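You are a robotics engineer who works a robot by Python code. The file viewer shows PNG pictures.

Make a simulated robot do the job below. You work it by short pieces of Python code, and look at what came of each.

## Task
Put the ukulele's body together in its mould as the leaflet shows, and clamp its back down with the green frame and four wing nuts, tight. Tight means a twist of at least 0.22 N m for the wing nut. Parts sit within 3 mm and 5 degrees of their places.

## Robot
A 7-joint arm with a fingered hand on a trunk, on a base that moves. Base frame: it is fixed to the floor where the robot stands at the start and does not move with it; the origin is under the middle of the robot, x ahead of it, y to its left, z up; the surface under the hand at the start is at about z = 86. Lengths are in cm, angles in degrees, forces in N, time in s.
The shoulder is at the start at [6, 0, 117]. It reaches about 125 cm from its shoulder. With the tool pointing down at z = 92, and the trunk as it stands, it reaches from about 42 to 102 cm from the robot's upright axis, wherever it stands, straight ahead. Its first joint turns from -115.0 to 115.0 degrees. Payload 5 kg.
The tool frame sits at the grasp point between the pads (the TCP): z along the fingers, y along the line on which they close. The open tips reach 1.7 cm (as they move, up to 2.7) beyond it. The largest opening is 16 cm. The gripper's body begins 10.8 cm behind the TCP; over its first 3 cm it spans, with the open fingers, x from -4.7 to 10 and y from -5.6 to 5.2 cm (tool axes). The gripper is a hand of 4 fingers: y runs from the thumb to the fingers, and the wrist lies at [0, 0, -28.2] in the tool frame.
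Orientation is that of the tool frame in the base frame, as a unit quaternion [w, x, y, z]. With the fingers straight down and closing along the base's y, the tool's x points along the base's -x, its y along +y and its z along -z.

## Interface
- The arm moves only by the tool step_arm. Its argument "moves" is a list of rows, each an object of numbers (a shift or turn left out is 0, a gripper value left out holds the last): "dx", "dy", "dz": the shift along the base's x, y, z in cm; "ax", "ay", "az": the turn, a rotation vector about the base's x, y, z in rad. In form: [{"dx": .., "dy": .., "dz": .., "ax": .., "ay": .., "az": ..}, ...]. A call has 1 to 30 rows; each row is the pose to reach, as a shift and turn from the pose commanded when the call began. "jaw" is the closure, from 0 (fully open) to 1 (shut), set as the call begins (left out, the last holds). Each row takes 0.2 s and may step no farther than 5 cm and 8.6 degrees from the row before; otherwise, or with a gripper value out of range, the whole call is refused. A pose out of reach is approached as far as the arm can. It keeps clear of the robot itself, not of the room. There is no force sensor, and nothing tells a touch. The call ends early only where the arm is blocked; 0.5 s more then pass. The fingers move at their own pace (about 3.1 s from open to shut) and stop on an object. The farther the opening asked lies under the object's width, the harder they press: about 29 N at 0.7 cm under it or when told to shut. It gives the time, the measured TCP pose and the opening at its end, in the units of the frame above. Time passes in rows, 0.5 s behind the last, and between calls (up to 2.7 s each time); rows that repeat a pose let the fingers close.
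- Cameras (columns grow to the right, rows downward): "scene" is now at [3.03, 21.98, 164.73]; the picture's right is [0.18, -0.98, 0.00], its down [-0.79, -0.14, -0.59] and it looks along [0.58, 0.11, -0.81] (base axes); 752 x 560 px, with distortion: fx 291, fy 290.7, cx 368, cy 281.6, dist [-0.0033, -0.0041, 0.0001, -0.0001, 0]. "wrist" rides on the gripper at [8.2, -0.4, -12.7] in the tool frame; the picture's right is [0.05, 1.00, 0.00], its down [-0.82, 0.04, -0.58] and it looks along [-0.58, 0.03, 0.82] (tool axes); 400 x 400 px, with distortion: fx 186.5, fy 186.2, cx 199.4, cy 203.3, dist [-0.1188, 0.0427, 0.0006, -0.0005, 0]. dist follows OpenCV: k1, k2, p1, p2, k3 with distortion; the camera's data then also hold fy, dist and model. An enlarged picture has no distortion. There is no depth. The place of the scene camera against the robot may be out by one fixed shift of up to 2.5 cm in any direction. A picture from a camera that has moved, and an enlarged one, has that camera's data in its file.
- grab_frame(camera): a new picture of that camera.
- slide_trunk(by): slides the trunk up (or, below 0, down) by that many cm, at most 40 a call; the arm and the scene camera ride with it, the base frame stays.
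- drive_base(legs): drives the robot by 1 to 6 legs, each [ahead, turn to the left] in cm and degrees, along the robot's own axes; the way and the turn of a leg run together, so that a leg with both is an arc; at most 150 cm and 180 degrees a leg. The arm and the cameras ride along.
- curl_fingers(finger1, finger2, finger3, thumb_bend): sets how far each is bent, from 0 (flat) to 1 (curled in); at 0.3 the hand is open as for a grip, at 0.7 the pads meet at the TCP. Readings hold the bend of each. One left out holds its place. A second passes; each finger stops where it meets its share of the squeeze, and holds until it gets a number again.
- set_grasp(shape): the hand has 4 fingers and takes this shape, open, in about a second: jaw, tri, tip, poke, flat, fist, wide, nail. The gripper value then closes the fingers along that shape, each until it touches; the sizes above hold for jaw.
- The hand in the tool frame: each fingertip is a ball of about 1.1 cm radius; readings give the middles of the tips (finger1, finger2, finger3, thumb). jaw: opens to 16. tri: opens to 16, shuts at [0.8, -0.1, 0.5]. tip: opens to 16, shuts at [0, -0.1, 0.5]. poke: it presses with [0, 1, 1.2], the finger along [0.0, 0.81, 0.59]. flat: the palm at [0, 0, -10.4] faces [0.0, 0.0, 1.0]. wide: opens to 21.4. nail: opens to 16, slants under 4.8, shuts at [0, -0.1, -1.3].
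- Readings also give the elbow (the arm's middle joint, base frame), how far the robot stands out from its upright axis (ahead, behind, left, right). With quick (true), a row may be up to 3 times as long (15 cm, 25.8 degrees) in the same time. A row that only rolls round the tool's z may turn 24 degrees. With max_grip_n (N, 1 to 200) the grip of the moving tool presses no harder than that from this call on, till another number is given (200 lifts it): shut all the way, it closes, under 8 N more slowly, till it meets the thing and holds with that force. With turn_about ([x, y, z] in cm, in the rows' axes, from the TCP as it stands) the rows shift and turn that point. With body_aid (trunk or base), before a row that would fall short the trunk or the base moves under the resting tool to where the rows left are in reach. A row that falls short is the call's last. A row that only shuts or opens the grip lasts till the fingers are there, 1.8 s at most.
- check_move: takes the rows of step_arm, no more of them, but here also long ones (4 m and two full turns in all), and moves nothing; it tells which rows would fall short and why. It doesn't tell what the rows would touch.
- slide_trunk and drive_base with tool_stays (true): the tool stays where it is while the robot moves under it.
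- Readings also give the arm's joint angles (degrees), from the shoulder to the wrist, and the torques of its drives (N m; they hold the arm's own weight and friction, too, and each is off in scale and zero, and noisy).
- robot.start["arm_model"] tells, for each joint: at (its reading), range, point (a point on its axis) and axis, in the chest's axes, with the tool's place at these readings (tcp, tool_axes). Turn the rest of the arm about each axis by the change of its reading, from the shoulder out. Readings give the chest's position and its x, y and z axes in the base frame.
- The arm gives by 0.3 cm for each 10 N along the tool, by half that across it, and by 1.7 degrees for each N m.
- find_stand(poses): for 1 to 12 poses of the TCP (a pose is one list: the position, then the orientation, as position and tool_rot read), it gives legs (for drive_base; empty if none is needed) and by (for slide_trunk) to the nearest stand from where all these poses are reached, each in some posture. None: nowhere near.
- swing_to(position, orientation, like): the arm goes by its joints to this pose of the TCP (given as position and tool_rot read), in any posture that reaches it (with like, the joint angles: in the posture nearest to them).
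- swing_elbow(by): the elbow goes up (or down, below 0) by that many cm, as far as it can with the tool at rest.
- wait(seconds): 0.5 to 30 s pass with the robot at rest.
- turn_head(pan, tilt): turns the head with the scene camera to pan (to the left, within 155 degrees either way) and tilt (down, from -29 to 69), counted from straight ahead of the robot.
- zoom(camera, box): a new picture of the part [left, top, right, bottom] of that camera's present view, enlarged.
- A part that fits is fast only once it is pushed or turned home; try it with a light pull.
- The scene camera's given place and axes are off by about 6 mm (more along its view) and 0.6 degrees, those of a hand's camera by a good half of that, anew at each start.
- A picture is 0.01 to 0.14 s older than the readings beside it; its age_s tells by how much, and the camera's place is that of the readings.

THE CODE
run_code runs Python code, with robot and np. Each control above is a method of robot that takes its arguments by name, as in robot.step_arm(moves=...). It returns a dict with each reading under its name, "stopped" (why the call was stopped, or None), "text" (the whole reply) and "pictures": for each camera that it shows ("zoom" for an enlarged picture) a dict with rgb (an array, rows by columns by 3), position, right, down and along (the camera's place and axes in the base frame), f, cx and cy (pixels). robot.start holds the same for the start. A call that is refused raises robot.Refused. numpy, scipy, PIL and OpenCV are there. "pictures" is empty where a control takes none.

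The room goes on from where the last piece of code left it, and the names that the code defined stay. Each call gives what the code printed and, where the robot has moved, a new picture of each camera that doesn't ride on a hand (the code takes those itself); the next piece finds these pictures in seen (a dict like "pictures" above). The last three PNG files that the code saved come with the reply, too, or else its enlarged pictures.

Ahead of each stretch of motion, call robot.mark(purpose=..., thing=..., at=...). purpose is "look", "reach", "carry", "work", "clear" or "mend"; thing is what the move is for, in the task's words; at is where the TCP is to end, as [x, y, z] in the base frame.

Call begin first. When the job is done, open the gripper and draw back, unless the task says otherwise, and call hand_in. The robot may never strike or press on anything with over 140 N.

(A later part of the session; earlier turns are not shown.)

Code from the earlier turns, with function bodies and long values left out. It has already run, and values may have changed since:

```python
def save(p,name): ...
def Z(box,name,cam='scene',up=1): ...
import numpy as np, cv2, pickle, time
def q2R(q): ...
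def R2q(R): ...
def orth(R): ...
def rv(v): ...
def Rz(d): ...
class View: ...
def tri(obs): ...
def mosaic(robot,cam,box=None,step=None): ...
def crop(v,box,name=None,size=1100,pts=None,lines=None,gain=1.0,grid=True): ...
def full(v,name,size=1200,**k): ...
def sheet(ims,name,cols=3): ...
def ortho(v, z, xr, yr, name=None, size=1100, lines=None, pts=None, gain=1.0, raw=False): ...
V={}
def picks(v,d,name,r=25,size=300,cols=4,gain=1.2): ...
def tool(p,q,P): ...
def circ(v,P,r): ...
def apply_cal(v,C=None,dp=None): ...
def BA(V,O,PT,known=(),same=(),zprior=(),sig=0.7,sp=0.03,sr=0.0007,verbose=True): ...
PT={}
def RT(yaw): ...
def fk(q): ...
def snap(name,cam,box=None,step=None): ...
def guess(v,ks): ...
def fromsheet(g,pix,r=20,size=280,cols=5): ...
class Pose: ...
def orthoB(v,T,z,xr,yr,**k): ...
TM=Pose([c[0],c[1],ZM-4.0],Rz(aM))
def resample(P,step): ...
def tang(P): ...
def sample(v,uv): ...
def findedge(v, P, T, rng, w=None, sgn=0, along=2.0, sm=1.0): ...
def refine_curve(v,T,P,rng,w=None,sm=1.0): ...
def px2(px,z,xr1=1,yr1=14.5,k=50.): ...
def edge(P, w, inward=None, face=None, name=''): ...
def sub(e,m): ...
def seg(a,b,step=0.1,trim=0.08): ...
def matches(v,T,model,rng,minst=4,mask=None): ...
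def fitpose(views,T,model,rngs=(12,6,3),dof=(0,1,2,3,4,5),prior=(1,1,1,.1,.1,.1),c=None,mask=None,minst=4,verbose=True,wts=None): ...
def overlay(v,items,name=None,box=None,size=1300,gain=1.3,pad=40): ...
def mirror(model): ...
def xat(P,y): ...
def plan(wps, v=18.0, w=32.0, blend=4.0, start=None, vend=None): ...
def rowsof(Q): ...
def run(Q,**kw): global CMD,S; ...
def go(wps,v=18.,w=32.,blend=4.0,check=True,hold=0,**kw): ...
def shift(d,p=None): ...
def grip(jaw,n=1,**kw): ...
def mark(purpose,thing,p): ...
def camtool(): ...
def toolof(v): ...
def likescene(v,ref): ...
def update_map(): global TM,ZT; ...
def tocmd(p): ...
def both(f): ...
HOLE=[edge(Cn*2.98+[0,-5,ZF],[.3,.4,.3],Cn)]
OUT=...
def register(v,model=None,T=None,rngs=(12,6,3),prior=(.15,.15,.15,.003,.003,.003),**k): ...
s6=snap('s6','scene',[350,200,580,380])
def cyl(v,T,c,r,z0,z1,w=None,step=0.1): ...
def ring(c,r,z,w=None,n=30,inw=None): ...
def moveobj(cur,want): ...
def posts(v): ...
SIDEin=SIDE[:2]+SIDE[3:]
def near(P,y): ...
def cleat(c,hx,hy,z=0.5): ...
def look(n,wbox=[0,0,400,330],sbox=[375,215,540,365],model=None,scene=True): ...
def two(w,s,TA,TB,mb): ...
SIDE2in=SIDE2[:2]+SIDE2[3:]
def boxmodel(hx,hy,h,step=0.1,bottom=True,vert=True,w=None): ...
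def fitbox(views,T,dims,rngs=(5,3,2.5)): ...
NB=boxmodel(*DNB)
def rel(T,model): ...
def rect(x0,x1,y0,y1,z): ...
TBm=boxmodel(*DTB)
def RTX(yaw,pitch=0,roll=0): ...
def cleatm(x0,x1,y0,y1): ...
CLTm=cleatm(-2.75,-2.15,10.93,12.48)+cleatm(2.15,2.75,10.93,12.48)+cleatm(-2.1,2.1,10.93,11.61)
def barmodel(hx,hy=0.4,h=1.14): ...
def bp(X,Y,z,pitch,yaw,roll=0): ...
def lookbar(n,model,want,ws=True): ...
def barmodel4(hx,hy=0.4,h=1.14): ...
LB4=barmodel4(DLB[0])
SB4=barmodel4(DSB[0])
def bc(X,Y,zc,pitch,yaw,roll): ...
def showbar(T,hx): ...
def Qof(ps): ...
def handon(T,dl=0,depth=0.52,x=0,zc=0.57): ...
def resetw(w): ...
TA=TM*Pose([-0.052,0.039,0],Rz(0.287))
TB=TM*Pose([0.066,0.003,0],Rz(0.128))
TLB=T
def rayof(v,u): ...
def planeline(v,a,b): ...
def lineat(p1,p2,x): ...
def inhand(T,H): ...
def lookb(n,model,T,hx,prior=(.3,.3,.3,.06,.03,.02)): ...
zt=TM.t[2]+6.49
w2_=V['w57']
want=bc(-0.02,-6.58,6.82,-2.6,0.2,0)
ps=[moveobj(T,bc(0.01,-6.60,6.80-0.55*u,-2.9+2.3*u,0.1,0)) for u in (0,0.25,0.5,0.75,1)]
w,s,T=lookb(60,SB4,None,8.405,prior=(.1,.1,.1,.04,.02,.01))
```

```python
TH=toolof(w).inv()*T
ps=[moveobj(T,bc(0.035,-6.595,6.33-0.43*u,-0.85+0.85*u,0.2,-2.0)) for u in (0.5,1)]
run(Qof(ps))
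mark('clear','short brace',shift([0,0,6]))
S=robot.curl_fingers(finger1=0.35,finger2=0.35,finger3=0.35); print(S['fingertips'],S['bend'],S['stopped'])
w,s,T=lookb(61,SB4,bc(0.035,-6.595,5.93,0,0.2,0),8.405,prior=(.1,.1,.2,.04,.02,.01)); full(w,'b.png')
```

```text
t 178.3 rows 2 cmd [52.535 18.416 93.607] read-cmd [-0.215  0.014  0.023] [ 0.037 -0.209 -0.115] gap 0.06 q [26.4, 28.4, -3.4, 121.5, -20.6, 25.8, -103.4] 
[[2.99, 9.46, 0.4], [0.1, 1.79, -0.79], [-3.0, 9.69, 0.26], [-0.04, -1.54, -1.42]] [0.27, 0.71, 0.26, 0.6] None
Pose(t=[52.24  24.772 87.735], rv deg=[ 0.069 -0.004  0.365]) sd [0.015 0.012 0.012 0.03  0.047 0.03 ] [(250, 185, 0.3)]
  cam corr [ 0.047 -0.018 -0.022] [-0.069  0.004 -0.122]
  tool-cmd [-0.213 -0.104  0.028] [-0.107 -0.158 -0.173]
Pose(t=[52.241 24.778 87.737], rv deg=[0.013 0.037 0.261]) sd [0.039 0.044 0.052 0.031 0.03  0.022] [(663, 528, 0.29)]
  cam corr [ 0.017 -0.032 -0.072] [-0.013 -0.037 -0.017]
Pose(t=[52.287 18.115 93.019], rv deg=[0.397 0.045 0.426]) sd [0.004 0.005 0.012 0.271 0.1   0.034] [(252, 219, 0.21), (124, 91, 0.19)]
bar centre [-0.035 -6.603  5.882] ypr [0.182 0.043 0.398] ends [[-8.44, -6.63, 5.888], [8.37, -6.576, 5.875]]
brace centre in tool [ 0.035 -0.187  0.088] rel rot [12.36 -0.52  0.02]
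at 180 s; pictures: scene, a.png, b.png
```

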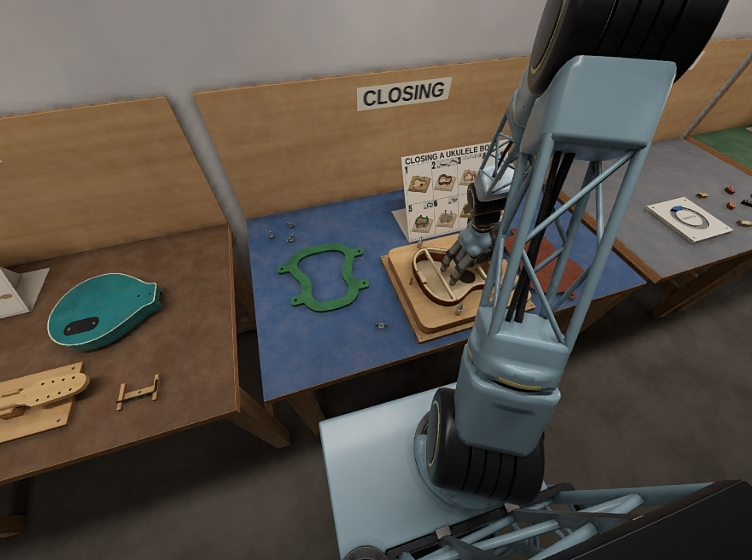

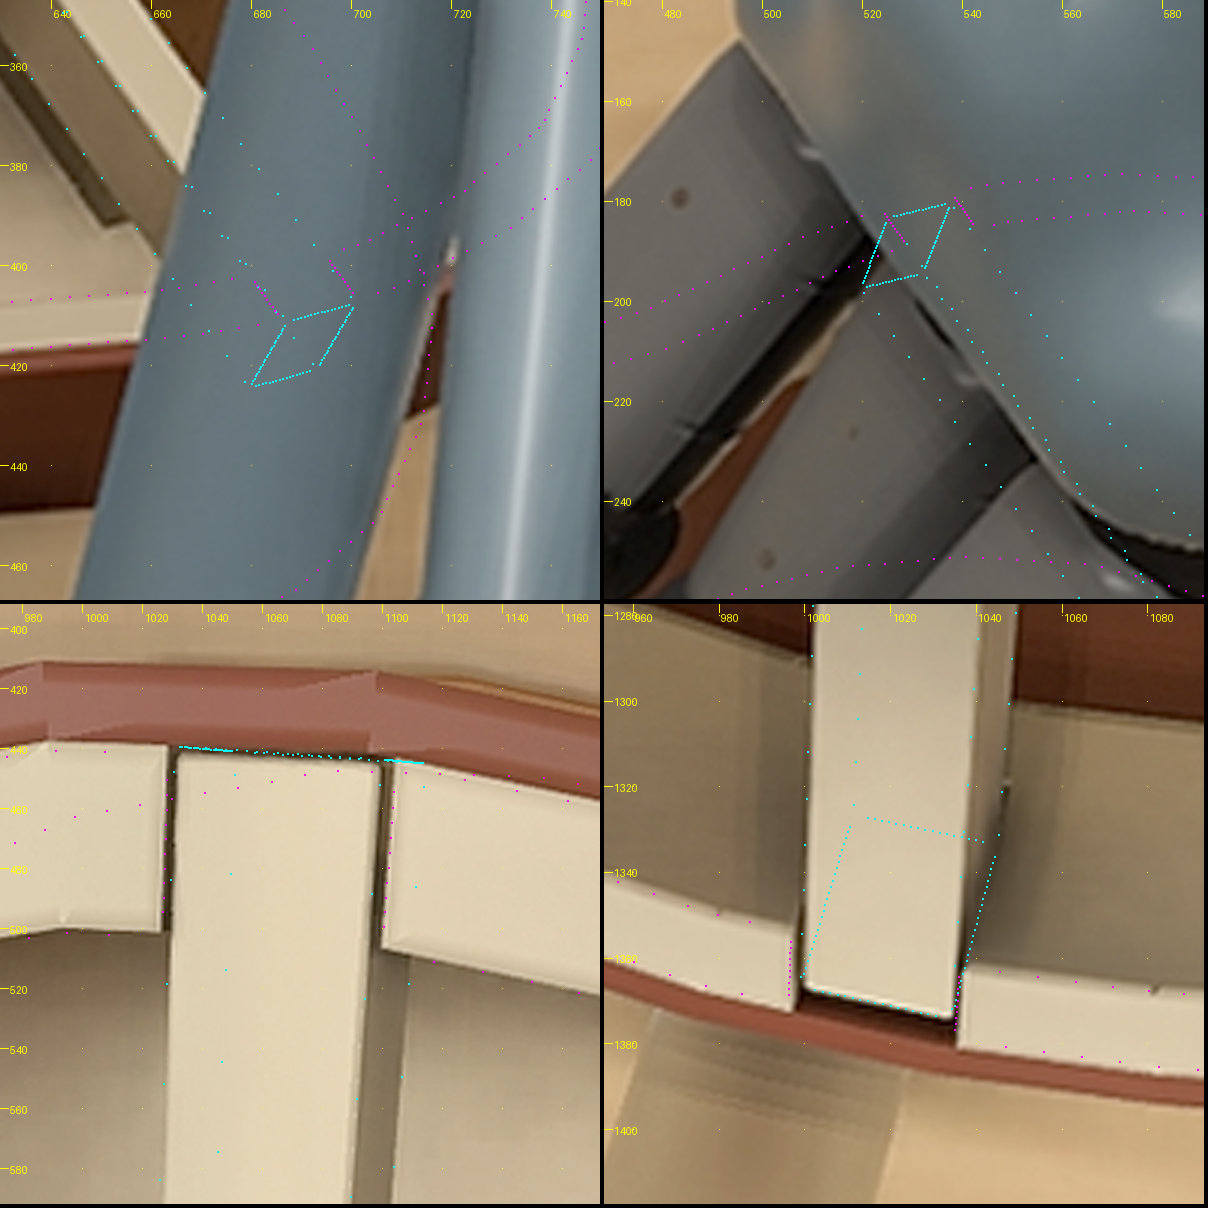

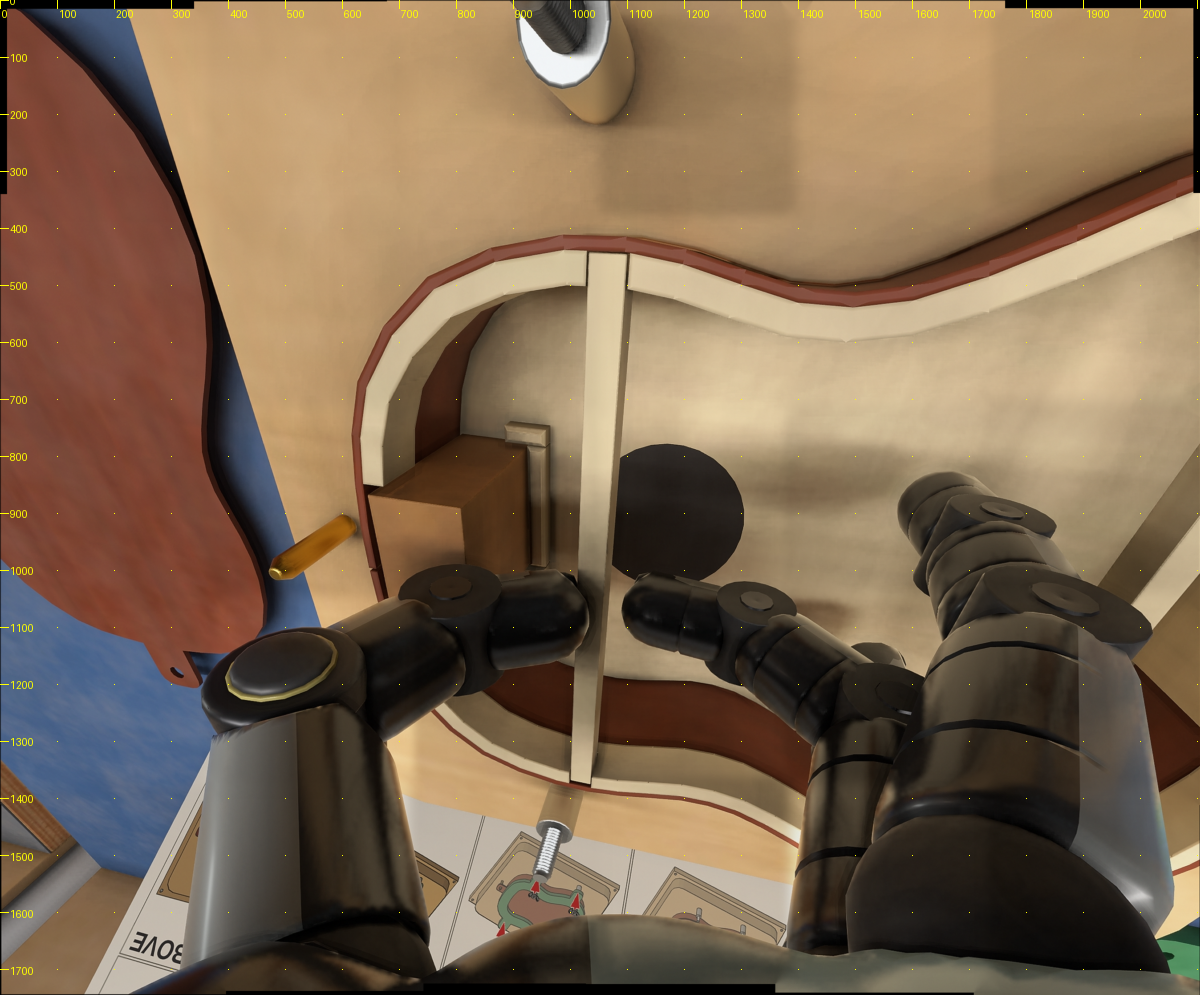

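```python
TSBf=T
print({k:np.round(v,2) for k,v in PT.items() if k.startswith(('bk','f','nut'))})
print([(k,V[k].img.shape) for k in V if k[0]=='s'])
v=V['s6']; P=np.array([[33,-24,87.4],[70,-24,87.4],[70,5,87.4],[33,5,87.4]]); u=v.proj(P); print(u)
sheet([crop(V[k],[V[k].proj(P)[:,0].min(),V[k].proj(P)[:,1].min(),V[k].proj(P)[:,0].max(),V[k].proj(P)[:,1].max()],size=1000,gain=1.6) for k in ('s0','s6')],'a.png',1)
```

```text
{'fA': array([60.28, 53.66, 87.09]), 'fB': array([60.18, 76.65, 87.08]), 'fC': array([74.79, 51.22, 87.09]), 'nut0': array([43.59, 53.2 , 87.  ]), 'fD': array([74.68, 79.22, 87.09]), 'bkN': array([35.41, -9.88, 87.38]), 'bkF': array([67.51, -9.75, 87.38]), 'nut1': array([88.54, 74.16, 87.  ]), 'nut2': array([92.5 , 80.83, 87.  ]), 'nut3': array([96.35, 72.87, 87.  ])}
[('s0', (1419, 2470, 3)), ('s2', (1179, 2108, 3)), ('s3', (1173, 1502, 3)), ('s6', (1087, 1385, 3)), ('s7', (904, 992, 3)), ('s8', (904, 992, 3)), ('s9', (904, 992, 3)), ('s9b', (872, 930, 3)), ('s12', (904, 992, 3)), ('s13', (904, 992, 3)), ('s14', (904, 992, 3)), ('s16', (904, 992, 3)), ('s17', (560, 750, 3)), ('s26', (904, 992, 3)), ('s27', (904, 992, 3)), ('s31', (904, 992, 3)), ('s35', (904, 992, 3)), ('s39', (904, 992, 3)), ('s40', (904, 992, 3)), ('s41', (904, 992, 3)), ('s42', (904, 992, 3)), ('s44', (904, 992, 3)), ('s45', (904, 992, 3)), ('s46', (904, 992, 3)), ('s47', (904, 992, 3)), ('s48', (904, 992, 3)), ('s49', (904, 992, 3)), ('s50', (904, 992, 3)), ('s51', (904, 992, 3)), ('s52', (904, 992, 3)), ('s53', (964, 1202, 3)), ('s54', (602, 751, 3)), ('s55', (602, 751, 3)), ('s57', (904, 992, 3)), ('s58', (904, 992, 3)), ('s59', (904, 992, 3)), ('s60', (904, 992, 3)), ('s61', (904, 992, 3))]
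[[1580.572  545.084]
 [1149.944  113.831]
 [ 766.865  202.43 ]
 [1133.171  679.595]]
at 180 s; pictures: none, as the robot has not moved
```

```python
ims=[ortho(V[k],87.38,(31,72),(-24,5),size=1100,gain=1.6) for k in ('s0','s2')]
sheet(ims,'a.png',2)
v=V['s0']; u=v.proj(P); crop(v,[u[:,0].min(),u[:,1].min(),u[:,0].max(),u[:,1].max()],'b.png',size=1200,gain=1.6)
print([k for k in V if k[0]=='w' and k in('w0','w1','w2')])
for m in SIDEin[:3]: print(m['name'],m['w'],m['inw'] is None,m['face'] is None)
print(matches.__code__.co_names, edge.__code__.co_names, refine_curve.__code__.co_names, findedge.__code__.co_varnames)
```

```text
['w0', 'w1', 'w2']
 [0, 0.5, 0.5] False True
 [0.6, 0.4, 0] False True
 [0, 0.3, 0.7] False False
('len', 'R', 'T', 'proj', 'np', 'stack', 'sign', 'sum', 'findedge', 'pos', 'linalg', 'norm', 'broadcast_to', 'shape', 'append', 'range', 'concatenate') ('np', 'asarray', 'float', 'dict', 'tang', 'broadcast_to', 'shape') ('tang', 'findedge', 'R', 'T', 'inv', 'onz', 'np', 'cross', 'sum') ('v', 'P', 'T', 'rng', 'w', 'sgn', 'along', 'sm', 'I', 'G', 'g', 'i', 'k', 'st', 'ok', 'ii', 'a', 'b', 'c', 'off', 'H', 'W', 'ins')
at 180 s; pictures: a.png, b.png
```

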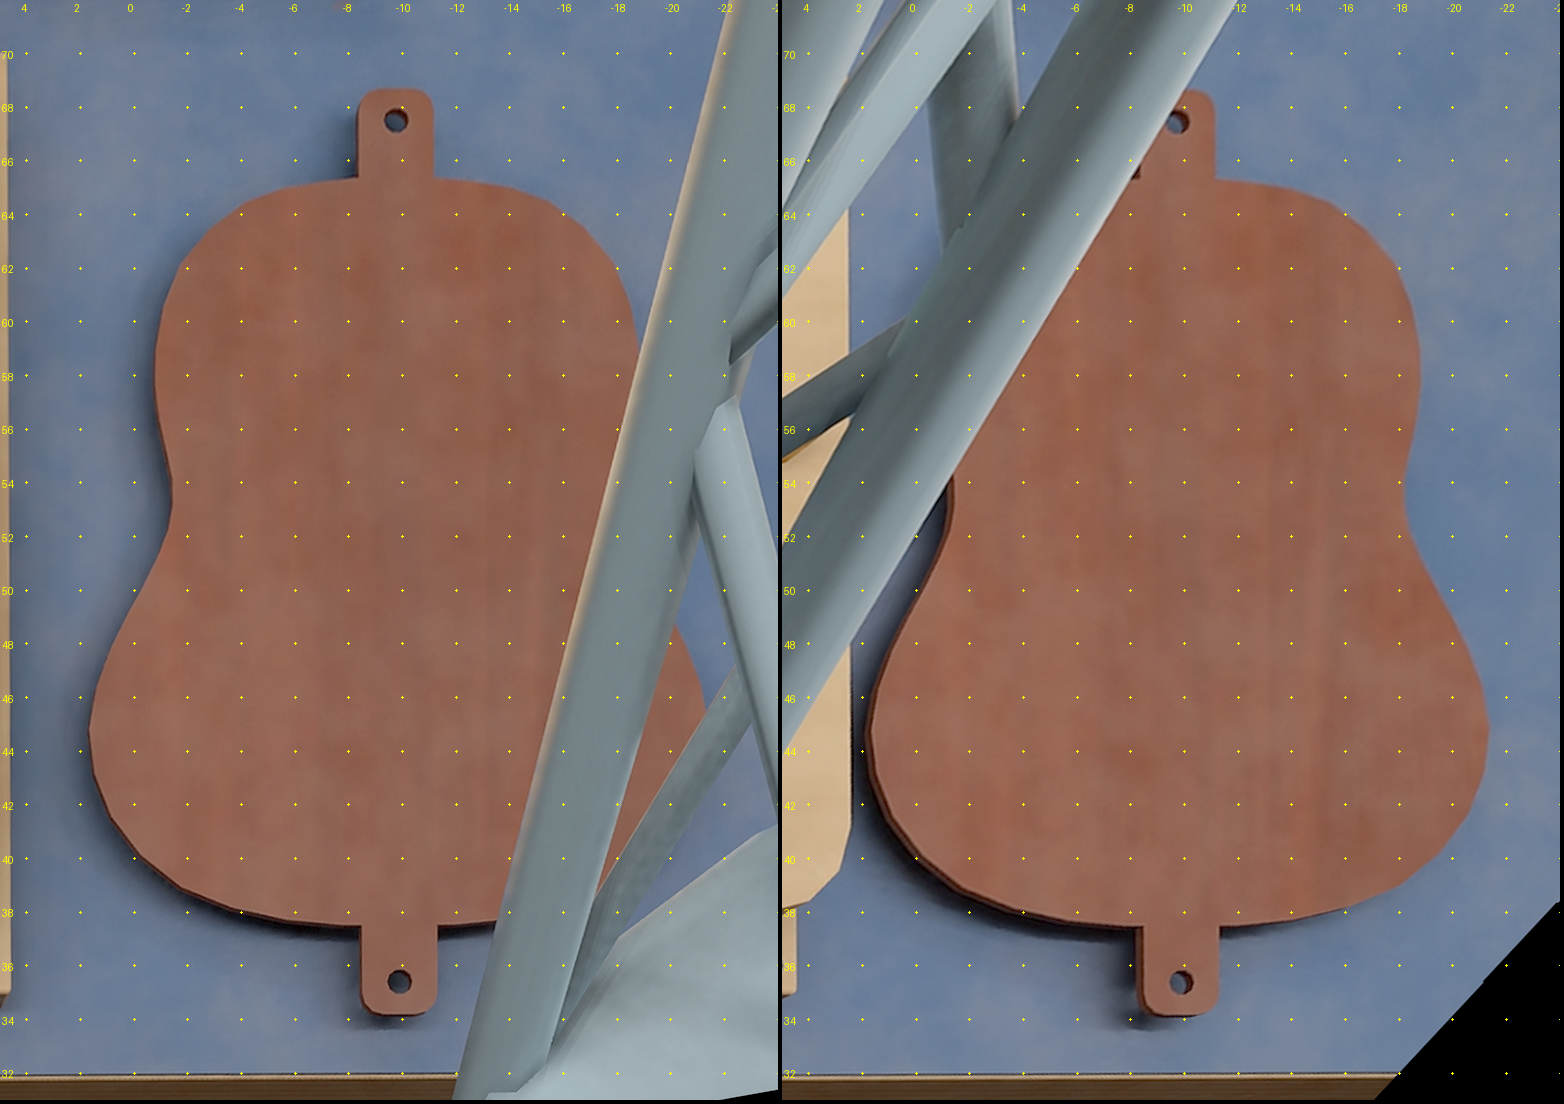

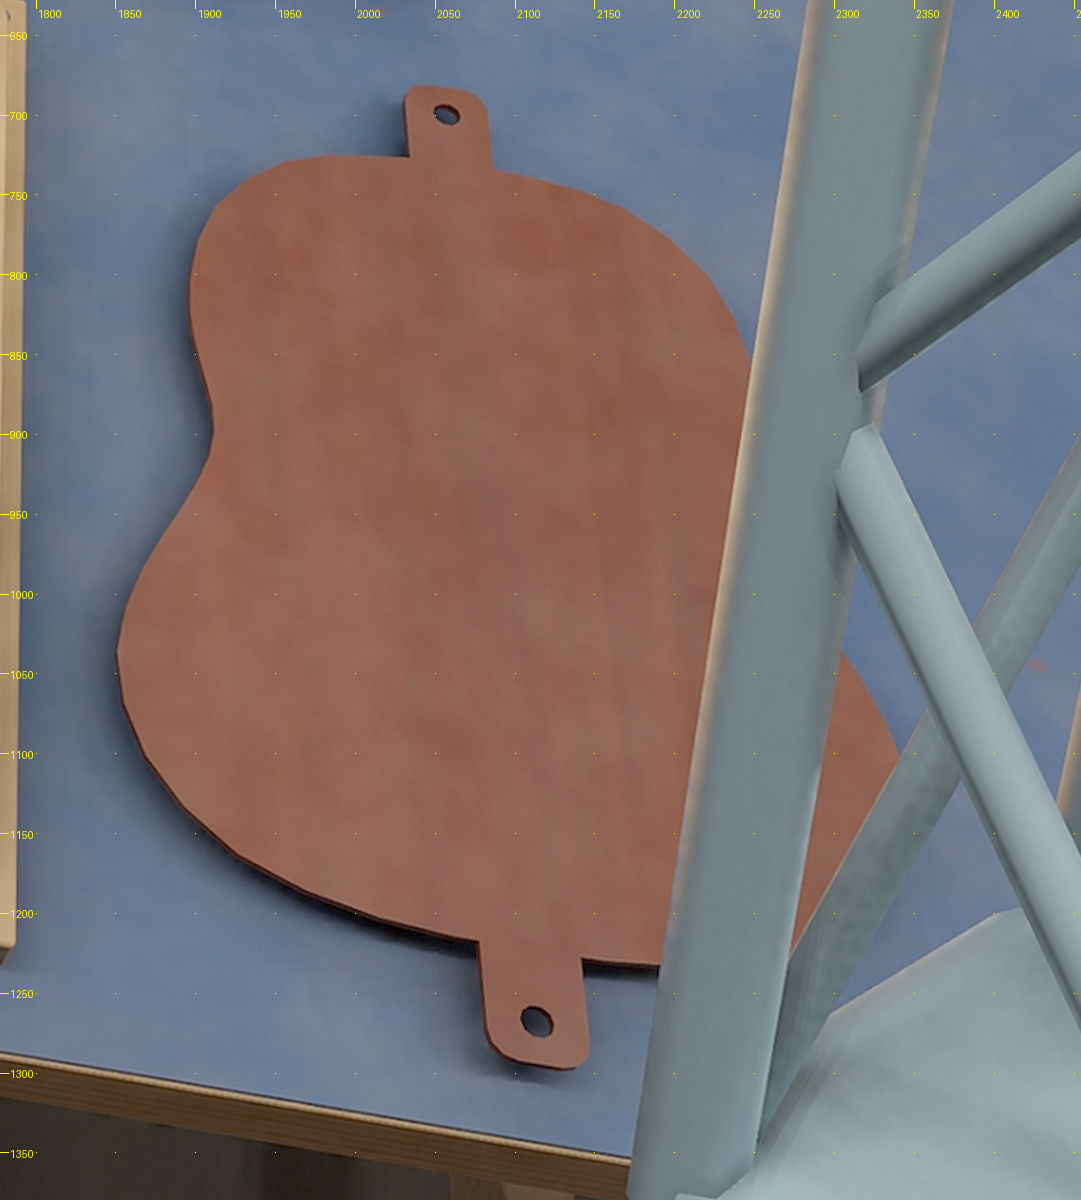

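```python
a=shift([0,-0.25,1.2]); b=shift([0,-0.6,4.5]); c=Pose([52.8,14.5,104],RT(0))
mark('clear','short brace',c)
go([a,b,c],v=10,blend=1.5)
S=robot.set_grasp(shape='wide'); print(S['fingertips'],S['finger_gap'])
w=snap('w62','wrist',[0,0,400,330]); resetw(w); s=snap('s62','scene',[375,215,600,365]); likescene(s,s6)
register(w,HOLE+OUT+CLTm+posts(w),rngs=(10,6,3),prior=(.1,.1,.1,.002,.002,.002))
register(s,HOLE+OUT+CLTm+posts(s),rngs=(6,3),prior=(.1,.1,.1,.001,.001,.001))
TA2=fitpose([w,s],TA,SIDEin,rngs=(10,6,3),prior=(.2,.2,.1,.01,.01,.02)); TB2=fitpose([w,s],TB,SIDE2in,rngs=(8,5,3),prior=(.2,.2,.1,.01,.01,.02)); print(TM.inv()*TA2,TM.inv()*TB2)
T1=fitpose([w,s],TLB,LB4,rngs=(6,3),prior=(.3,.3,.3,.02,.03,.02)); showbar(T1,10.82)
T2=fitpose([w,s],TSBf,SB4,rngs=(6,3),prior=(.3,.3,.3,.02,.03,.02)); showbar(T2,8.405)
overlay(s,[(TA2,SIDEin),(TB2,SIDE2in),(T1,LB4),(T2,SB4)],'a.png',box=[180,120,900,620]); full(w,'b.png',size=1400)
```

```text
t 181.9 rows 9 cmd [ 52.8  14.5 104. ] read-cmd [-0.02 -0.02  0.15] [-0.    -0.344  0.115] gap 8.98 q [42.3, 23.6, 6.0, 110.3, -3.0, 46.1, -126.8] 
[[2.99, 11.74, -1.07], [-0.04, 11.33, -0.78], [-3.02, 11.72, -1.08], [0.01, -11.22, -1.04]] 20.74
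Pose(t=[52.273 24.845 87.711], rv deg=[0.054 0.081 0.175]) sd [0.019 0.015 0.014 0.028 0.04  0.017] [(606, 514, 0.27)]
  cam corr [-0.007 -0.114 -0.006] [-0.054 -0.082  0.069]
  tool-cmd [-0.147 -0.165  0.129] [-0.054 -0.253  0.126]
Pose(t=[52.242 24.783 87.761], rv deg=[0.036 0.031 0.235]) sd [0.037 0.038 0.049 0.028 0.028 0.019] [(842, 702, 0.25)]
  cam corr [ 0.005 -0.027 -0.108] [-0.036 -0.031  0.008]
Pose(t=[52.212 24.719 87.709], rv deg=[-0.049  0.158  0.289]) sd [0.01  0.004 0.013 0.032 0.088 0.019] [(404, 356, 0.2), (373, 348, 0.15)]
Pose(t=[52.381 24.715 87.699], rv deg=[ 0.004 -0.234  0.459]) sd [0.008 0.005 0.012 0.044 0.056 0.042] [(454, 441, 0.16), (420, 411, 0.14)]
Pose(t=[-0.082  0.005  0.002], rv deg=[-0.049  0.158  0.045]) Pose(t=[ 0.086  0.001 -0.008], rv deg=[ 0.004 -0.234  0.215])
Pose(t=[52.29  31.342 93.038], rv deg=[-0.154 -0.011  0.376]) sd [0.005 0.006 0.004 0.321 0.037 0.028] [(289, 279, 0.08), (344, 314, 0.09)]
bar centre [0.024 6.63  5.901] ypr [ 0.132 -0.01  -0.154] ends [[-10.796, 6.605, 5.899], [10.844, 6.655, 5.903]]
Pose(t=[52.273 18.174 93.035], rv deg=[-0.012  0.151  0.369]) sd [0.006 0.006 0.008 0.36  0.076 0.039] [(263, 246, 0.16), (262, 215, 0.12)]
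bar centre [-0.048 -6.539  5.898] ypr [ 0.125  0.151 -0.011] ends [[-8.453, -6.558, 5.92], [8.357, -6.521, 5.876]]
at 183 s; pictures: scene, a.png, b.png
```

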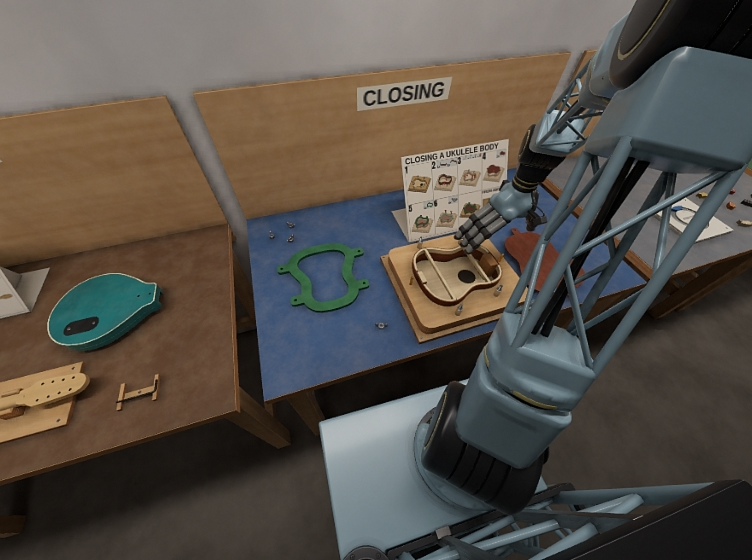

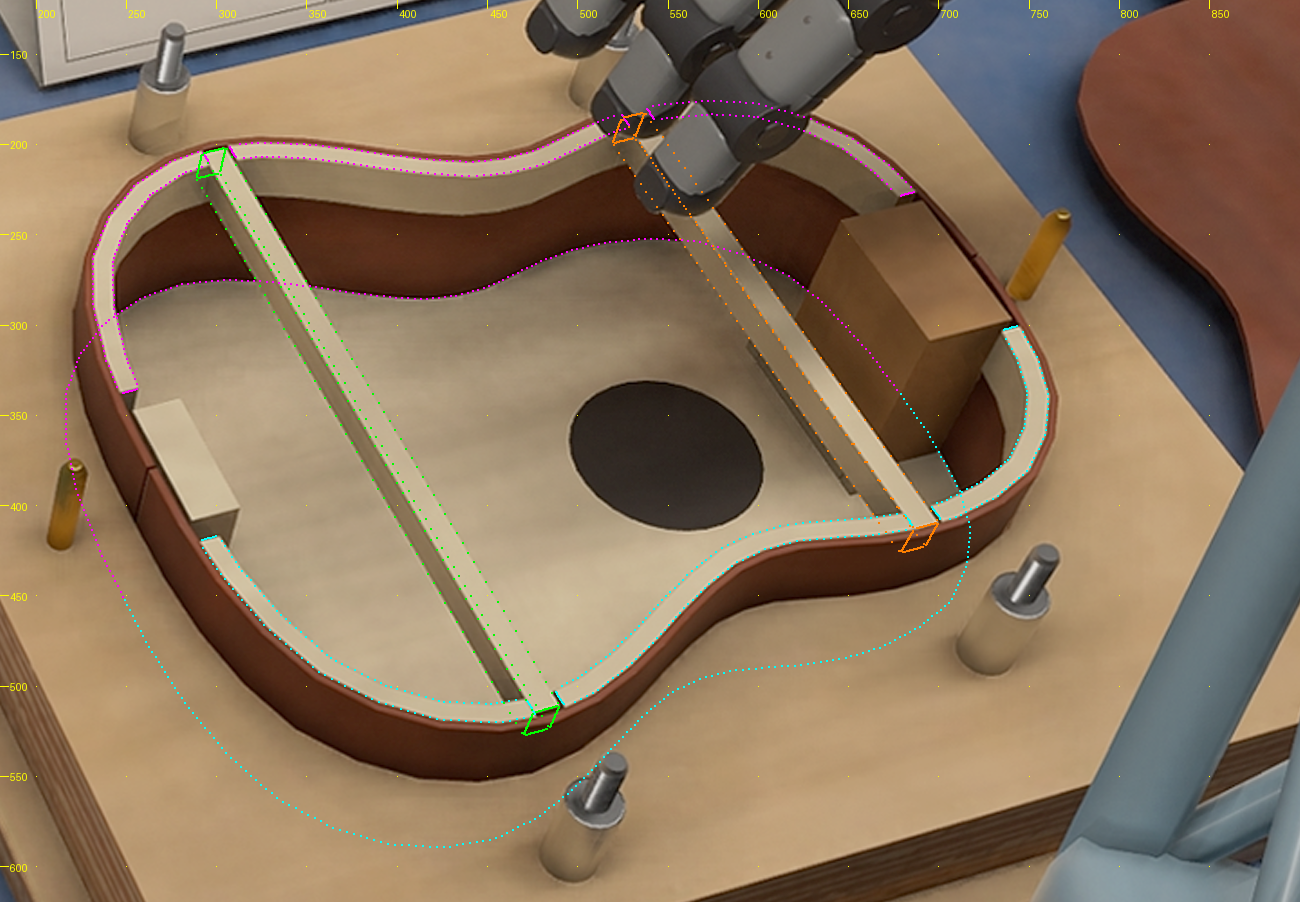

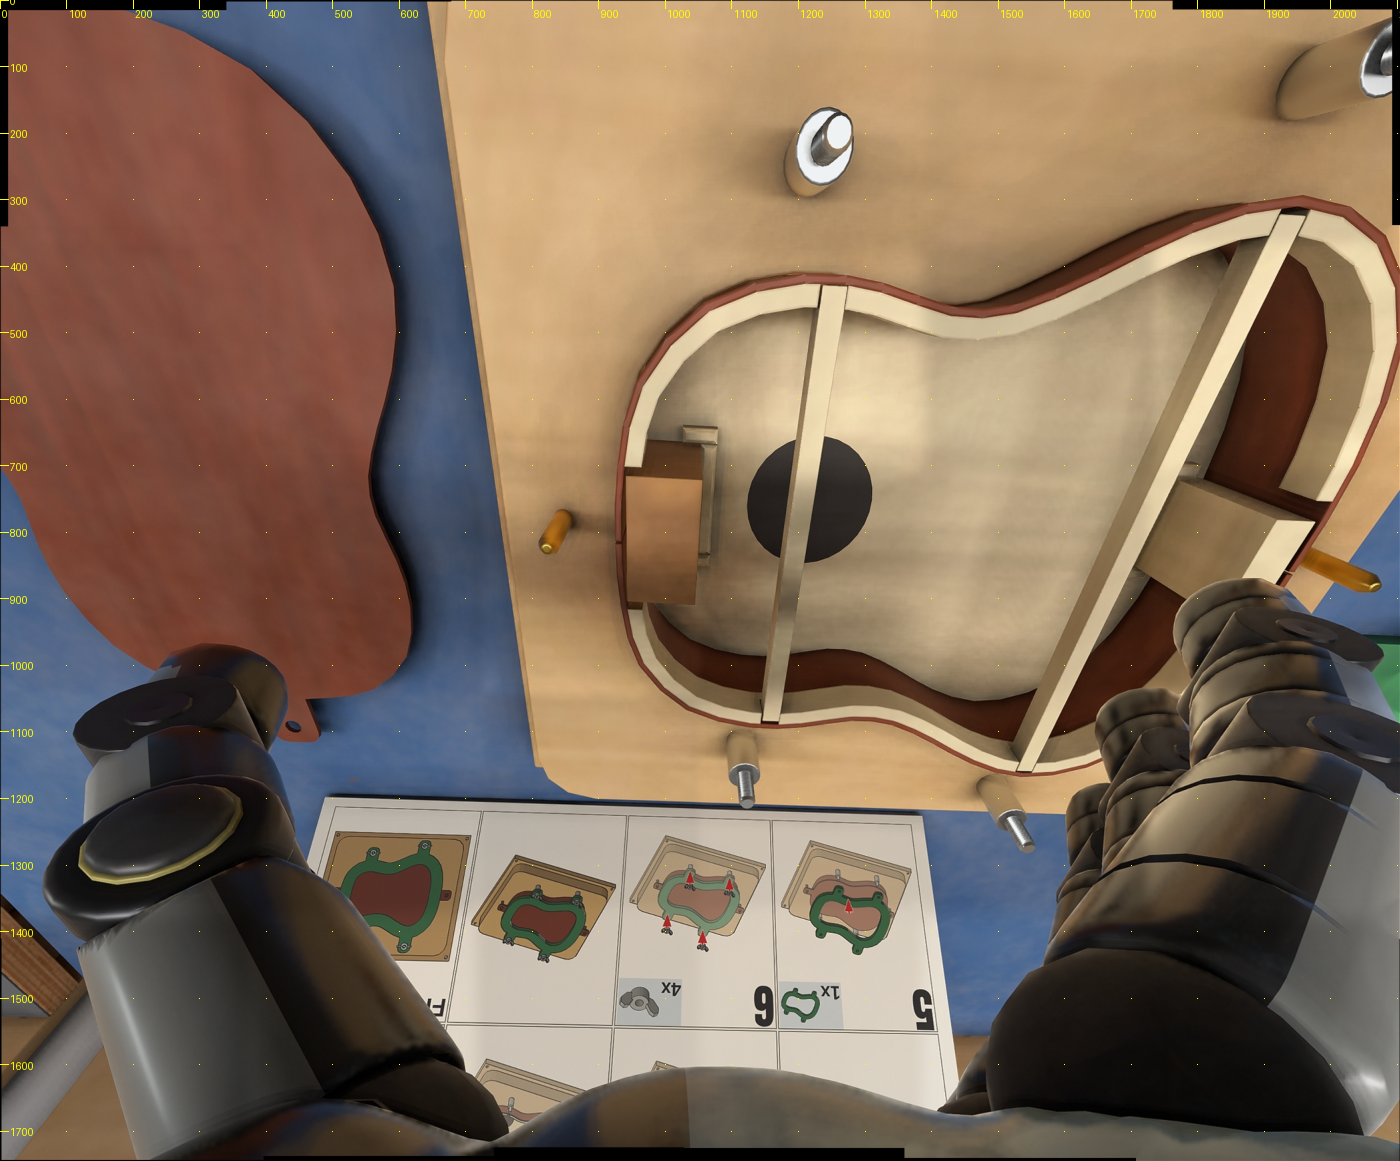

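```python
TA=TM*Pose([-0.07,0.01,0],Rz(0.08)); TB=TM*Pose([0.066,0.003,0],Rz(0.2))
print([k for k in ('TNB','TTB','TN','TT') if k in globals()])
Tn=fitpose([w,s],TM*Pose([0.01,-11.78,0],np.eye(3)),NB,rngs=(6,3),prior=(.2,.2,.1,.02,.02,.03)); print('neck',TM.inv()*Tn)
Tt=fitpose([w,s],TM*Pose([0.005,12.435,0],np.eye(3)),TBm,rngs=(6,3),prior=(.2,.2,.1,.02,.02,.03)); print('tail',TM.inv()*Tt)
TBK=Pose([51.46,-9.815,87.13],Rz(90.23))
hov=tocmd(Pose([53.6,-9.8+0.1,93.0],RT(0.23)))
mark('reach','back',hov)
go([Pose([53.6,-7,101],RT(0.2)),hov],v=22,blend=6,jaw=0.04,max_grip_n=200,hold=1)
w=snap('w63','wrist',[0,0,400,330]); resetw(w); s=snap('s63','scene',[440,200,620,330]); likescene(s,s6)
print(S['fingertips']); full(w,'a.png',size=1300); full(s,'b.png')
```

```text
['TNB', 'TTB']
Pose(t=[52.389 12.942 87.707], rv deg=[ 0.059 -0.08  -0.13 ]) sd [0.01  0.021 0.011 0.19  0.101 0.136] [(199, 188, 0.15), (254, 234, 0.14)]
neck Pose(t=[  0.044 -11.772   0.   ], rv deg=[ 0.059 -0.08  -0.374])
Pose(t=[52.267 37.155 87.721], rv deg=[ 0.093 -0.056  0.278]) sd [0.011 0.032 0.008 0.285 0.125 0.206] [(195, 181, 0.09), (144, 125, 0.09)]
tail Pose(t=[ 0.025 12.441  0.014], rv deg=[ 0.093 -0.056  0.034])
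t 185.2 rows 11 cmd [53.79 -9.64 92.93] read-cmd [-0.13 -0.15  0.2 ] [-0.     0.229 -0.001] gap 20.49 q [53.6, 48.1, 4.8, 81.5, -4.7, 50.8, -139.6] 
[[3.05, 11.41, -0.89], [-0.05, 11.42, -0.94], [-2.94, 11.36, -0.9], [-0.03, -11.52, -1.21]]
at 185 s; pictures: scene, a.png, b.png
```

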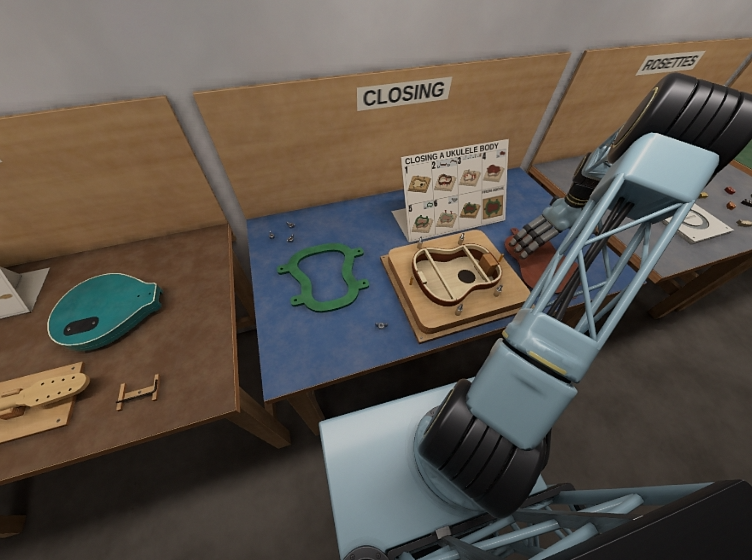

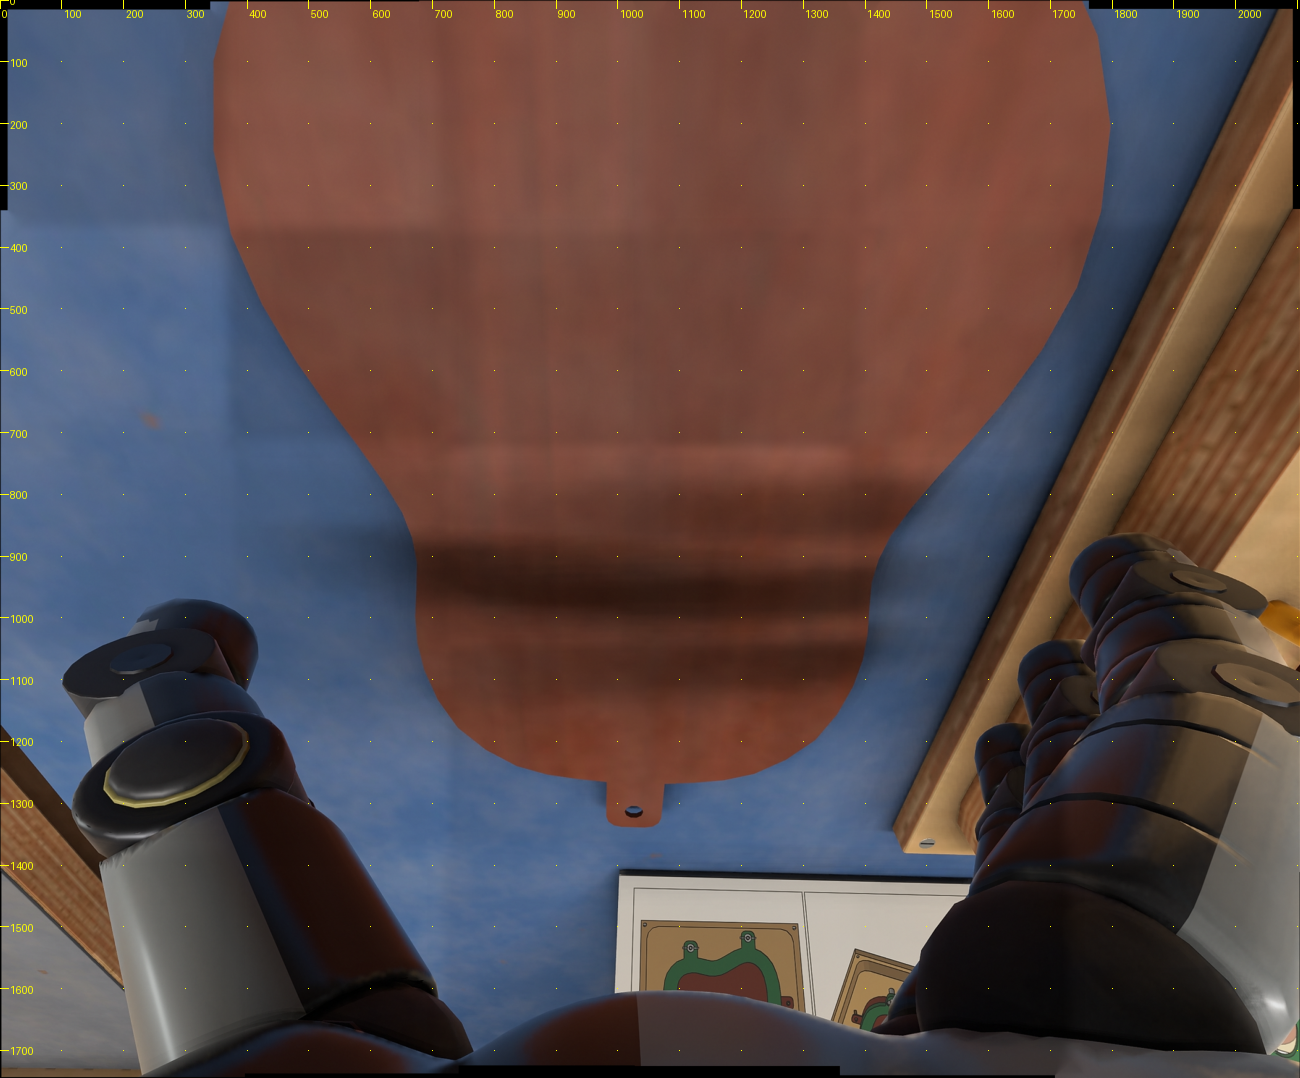

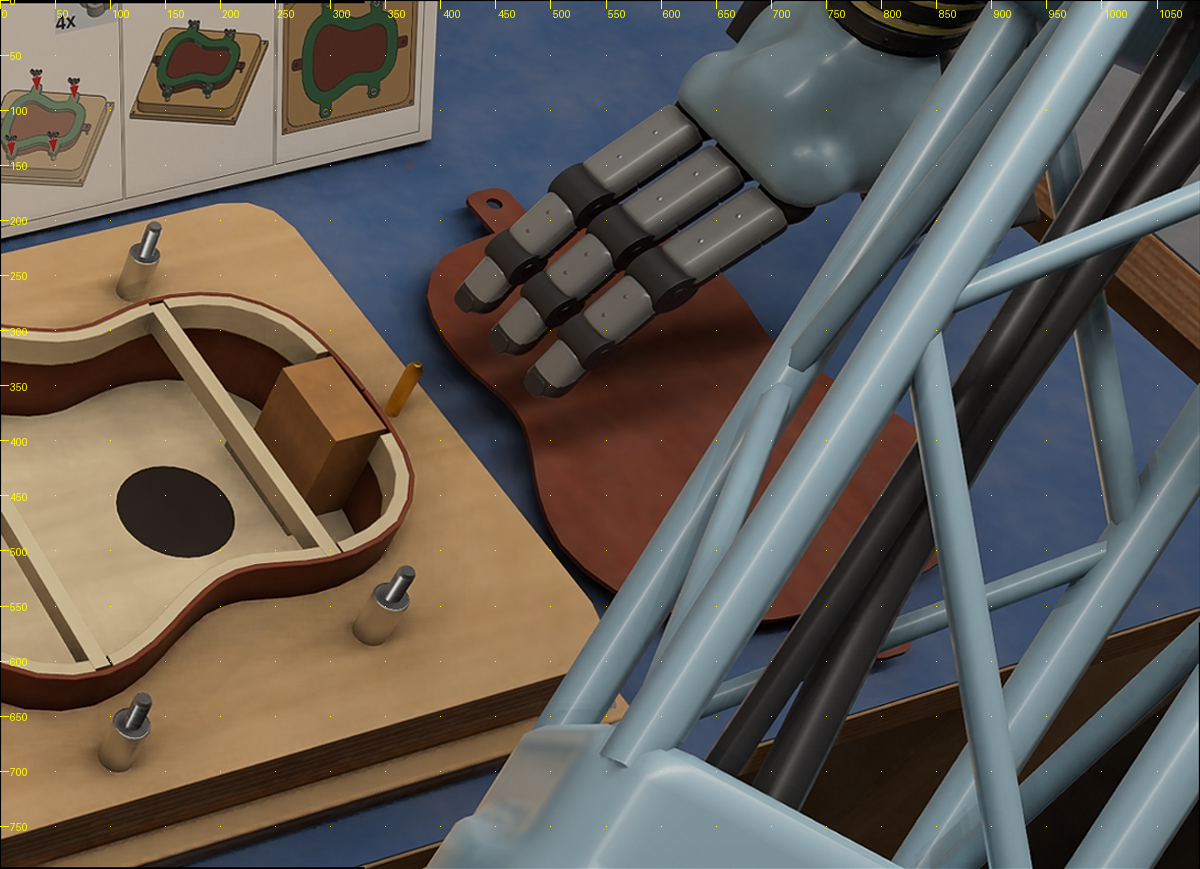

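```python
from scipy.ndimage import map_coordinates as mc, gaussian_filter1d as g1
def prof(v,P3,wt):
    u=v.proj(P3.reshape(-1,3)); I=v.img.astype(np.float32)@np.array(wt,np.float32)
    return mc(I,[u[:,1],u[:,0]],order=1,mode='constant',cval=np.nan).reshape(P3.shape[:-1])
def snapcurve(v,T,P,N,wt,rng=0.4,sm=2.0,minst=3):
    # P local pts, N outward normals; weighted intensity is high inside
    t=np.arange(-rng,rng+1e-6,0.01); Q=P[:,None]+t[None,:,None]*N[:,None]
    I=prof(v,T(Q.reshape(-1,3)).reshape(Q.shape),wt); G=-g1(np.nan_to_num(I),sm,axis=1,order=1); G[np.isnan(I).any(1)]=0
    k=G[:,2:-2].argmax(1)+2; i=np.arange(len(P)); a,b,c=G[i,k-1],G[i,k],G[i,k+1]; d=t[k]+0.01*0.5*(a-c)/np.minimum(a-2*b+c,-1e-9)
    return d,b
def normals(P,sg=1):
    Tn=np.gradient(P,axis=0); N=np.stack([Tn[:,1],-Tn[:,0],0*Tn[:,0]],1)*sg; return N/np.linalg.norm(N,axis=1,keepdims=True)
half=np.array([[1.6,-13.85],[4,-13.6],[5.8,-13.0],[7.2,-11.9],[8.2,-10.6],[8.8,-8.9],[9.05,-6.8],[8.85,-4.8],[8.4,-2.7],[8.4,-1.7],[8.7,-0.5],[9.6,1.4],[10.7,3.5],[11.3,5.2],[11.5,6.7],[11.3,8.3],[10.7,9.9],[9.6,11.5],[8,12.6],[6.3,13.3],[3.8,13.8],[1.6,13.95]])
Ph=resample(np.c_[half,np.full(len(half),0.25)],0.2); 
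res={}
for nm,v in (('w',w),('s0',V['s0']),('s2',V['s2'])):
    for sg in (1,-1):
        Pp=Ph*[sg,1,1]; N=normals(Pp,sg); d,st=snapcurve(v,TBK,Pp,N,[1,0,-0.6],rng=0.45,sm=3); res[nm,sg]=(d,st)
import matplotlib; matplotlib.use('Agg'); import matplotlib.pyplot as plt
fig,ax=plt.subplots(figsize=(14,7))
for k,(d,st) in res.items(): m=st>1.5; ax.plot(np.arange(len(d))[m],d[m],'.',label=str(k))
ax.legend(); ax.grid(); fig.savefig('a.png'); plt.close()
```

```text
Traceback (most recent call last):
  File "code109", line 19, in <module>
    import matplotlib; matplotlib.use('Agg'); import matplotlib.pyplot as plt
    ^^^^^^^^^^^^^^^^^
ModuleNotFoundError: No module named 'matplotlib'
at 185 s; pictures: none, as the robot has not moved
```

```python
ks=list(res)
print(ks)
for i in range(0,len(Ph),7): print(Ph[i,:2].round(1),[ (round(res[k][0][i],2) if res[k][1][i]>1.0 else None) for k in ks])
```

```text
[('w', 1), ('w', -1), ('s0', 1), ('s0', -1), ('s2', 1), ('s2', -1)]
[  1.6 -13.8] [np.float64(0.08), np.float64(0.06), np.float64(0.08), np.float64(0.08), np.float64(0.04), np.float64(0.04)]
[  3.  -13.7] [np.float64(0.07), np.float64(0.05), np.float64(0.05), np.float64(0.06), None, np.float64(0.01)]
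[  4.4 -13.5] [np.float64(0.05), np.float64(0.02), np.float64(0.02), np.float64(0.05), None, np.float64(-0.01)]
[  5.7 -13. ] [np.float64(0.01), np.float64(-0.04), np.float64(-0.03), np.float64(-0.01), None, np.float64(-0.07)]
[  6.8 -12.2] [np.float64(0.01), np.float64(-0.04), np.float64(-0.02), np.float64(-0.01), None, np.float64(-0.07)]
[  7.8 -11.2] [np.float64(0.0), np.float64(-0.07), np.float64(-0.04), np.float64(-0.02), None, np.float64(-0.09)]
[  8.4 -10. ] [np.float64(0.0), np.float64(-0.08), np.float64(-0.03), np.float64(-0.03), None, np.float64(-0.05)]
[ 8.8 -8.6] [np.float64(0.01), np.float64(-0.08), np.float64(-0.02), np.float64(-0.02), None, np.float64(-0.03)]
[ 9.  -7.2] [np.float64(0.04), np.float64(-0.04), np.float64(0.03), np.float64(0.14), None, np.float64(0.0)]
[ 9.  -5.8] [np.float64(0.06), np.float64(-0.02), np.float64(0.04), np.float64(-0.18), None, np.float64(0.03)]
[ 8.8 -4.5] [np.float64(0.02), np.float64(-0.06), np.float64(0.0), np.float64(-0.36), None, np.float64(-0.02)]
[ 8.5 -3.1] [np.float64(0.02), np.float64(-0.07), np.float64(0.0), np.float64(-0.4), np.float64(-0.01), np.float64(-0.02)]
[ 8.4 -1.7] [np.float64(0.03), np.float64(-0.04), np.float64(0.01), np.float64(-0.39), np.float64(0.0), np.float64(-0.02)]
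[ 8.8 -0.3] [np.float64(0.01), np.float64(-0.05), np.float64(-0.01), None, np.float64(-0.03), np.float64(-0.04)]
[9.4 0.9] [np.float64(-0.01), np.float64(-0.06), np.float64(-0.03), None, np.float64(-0.04), np.float64(-0.07)]
[10.   2.2] [np.float64(0.02), np.float64(-0.02), np.float64(0.01), None, np.float64(-0.02), np.float64(-0.02)]
[10.7  3.4] [np.float64(-0.0), np.float64(-0.05), np.float64(-0.01), np.float64(0.01), np.float64(-0.02), np.float64(-0.04)]
[11.1  4.7] [np.float64(0.03), np.float64(-0.02), np.float64(0.02), np.float64(0.03), np.float64(0.01), np.float64(0.02)]
[11.4  6.1] [np.float64(0.04), np.float64(-0.01), np.float64(0.05), np.float64(0.03), np.float64(0.03), np.float64(0.01)]
[11.4  7.5] [np.float64(0.04), np.float64(-0.02), np.float64(0.04), None, np.float64(0.02), np.float64(0.01)]
[11.1  8.8] [np.float64(0.02), np.float64(-0.04), np.float64(0.02), None, np.float64(0.01), np.float64(-0.01)]
[10.5 10.1] [np.float64(-0.03), np.float64(-0.09), np.float64(-0.03), None, np.float64(-0.04), np.float64(-0.04)]
[ 9.8 11.3] [np.float64(-0.1), None, np.float64(-0.1), None, np.float64(-0.09), np.float64(-0.1)]
[ 8.7 12.1] [None, None, np.float64(-0.08), None, np.float64(-0.04), np.float64(-0.07)]
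[ 7.5 12.8] [None, None, np.float64(-0.08), np.float64(-0.08), np.float64(-0.04), np.float64(-0.05)]
[ 6.2 13.3] [None, None, np.float64(-0.06), None, np.float64(-0.03), np.float64(-0.04)]
[ 4.8 13.6] [None, None, np.float64(-0.02), None, np.float64(0.0), np.float64(-0.0)]
[ 3.4 13.8] [None, None, np.float64(-0.04), np.float64(-0.04), np.float64(0.0), np.float64(-0.01)]
[ 2.  13.9] [None, None, np.float64(-0.01), np.float64(-0.01), np.float64(0.02), np.float64(0.03)]
at 185 s; pictures: none, as the robot has not moved
```

```python
dw=(res['w',1][0]+res['w',-1][0])/2; ds=np.median([res['s0',1][0],res['s2',1][0],res['s2',-1][0]],axis=0)
d=np.where(Ph[:,1]<9.8,dw,ds); Pb=Ph+normals(Ph)*g1(d,0.7)[:,None]
def backmodel(wt,z=0.25):
    M=[]
    for sg in (1,-1):
        Pp=Pb*[sg,1,1]; Pp[:,2]=z; M.append(edge(Pp,wt,-normals(Pp,sg)))
        for e in (1,-1):
            Pp=np.c_[np.full(18,sg*1.41),e*np.linspace(14.2,16.5,18),np.full(18,z)]; M.append(edge(Pp,wt,[-sg,0,0]))
    for e in (1,-1):
        Pp=np.c_[np.linspace(-.7,.7,12),np.full(12,e*17.26),np.full(12,z)]; M.append(edge(Pp,wt,[0,-e,0]))
    return M
BK=backmodel([1,0,-0.6])
TBK=fitpose([w],TBK,BK,rngs=(8,4),dof=(0,1,5),prior=(1,1,1,.1,.1,.1)); H=toolof(w); print(H.inv()(TBK([0,-2.15,0.125])))
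Rw=RT(np.degrees(np.arctan2(TBK.R[1,0],TBK.R[0,0]))-90)
Hw=Pose(TBK([0,-2.1,0.125])-Rw@[0,-0.05,0.48],Rw); g=moveobj(H,Hw); print(Hw,g)
overlay(w,[(TBK,BK)],'b.png')
mark('reach','back',g); go([g],v=7)
w=snap('w64','wrist',[0,0,400,330]); resetw(w)
T=fitpose([w],TBK,BK,rngs=(10,6,3),prior=(.3,.3,.3,.005,.005,.01)); H=toolof(w); print('waist in tool',H.inv()(T([0,-2.1,0.125])))
overlay(w,[(T,BK)],'a.png',box=[0,0,2100,1740])
```

```text
Pose(t=[51.466 -9.78  87.13 ], rv deg=[ 0.     0.    90.292]) sd [0.008 0.003 0.    0.    0.    0.028] [(357, 341, 0.07)]
[-0.045 -0.009  5.827]
Pose(t=[53.566 -9.719 87.735], rv deg=[   0.459 -179.999   -0.   ]) Pose(t=[53.774 -9.599 87.583], rv deg=[ -0.46  179.885   0.   ])
t 187.1 rows 7 cmd [53.774 -9.599 87.583] read-cmd [-0.034 -0.121 -0.083] [-0.001  0.229 -0.064] gap 20.49 q [52.9, 51.8, 3.8, 81.9, -4.3, 46.4, -139.8] 
Pose(t=[51.511 -9.815 87.143], rv deg=[-0.011 -0.097 90.324]) sd [0.01  0.009 0.004 0.069 0.021 0.029] [(319, 319, 0.06)]
waist in tool [ 0.004 -0.099  0.324]
at 187 s; pictures: scene, b.png, a.png
```

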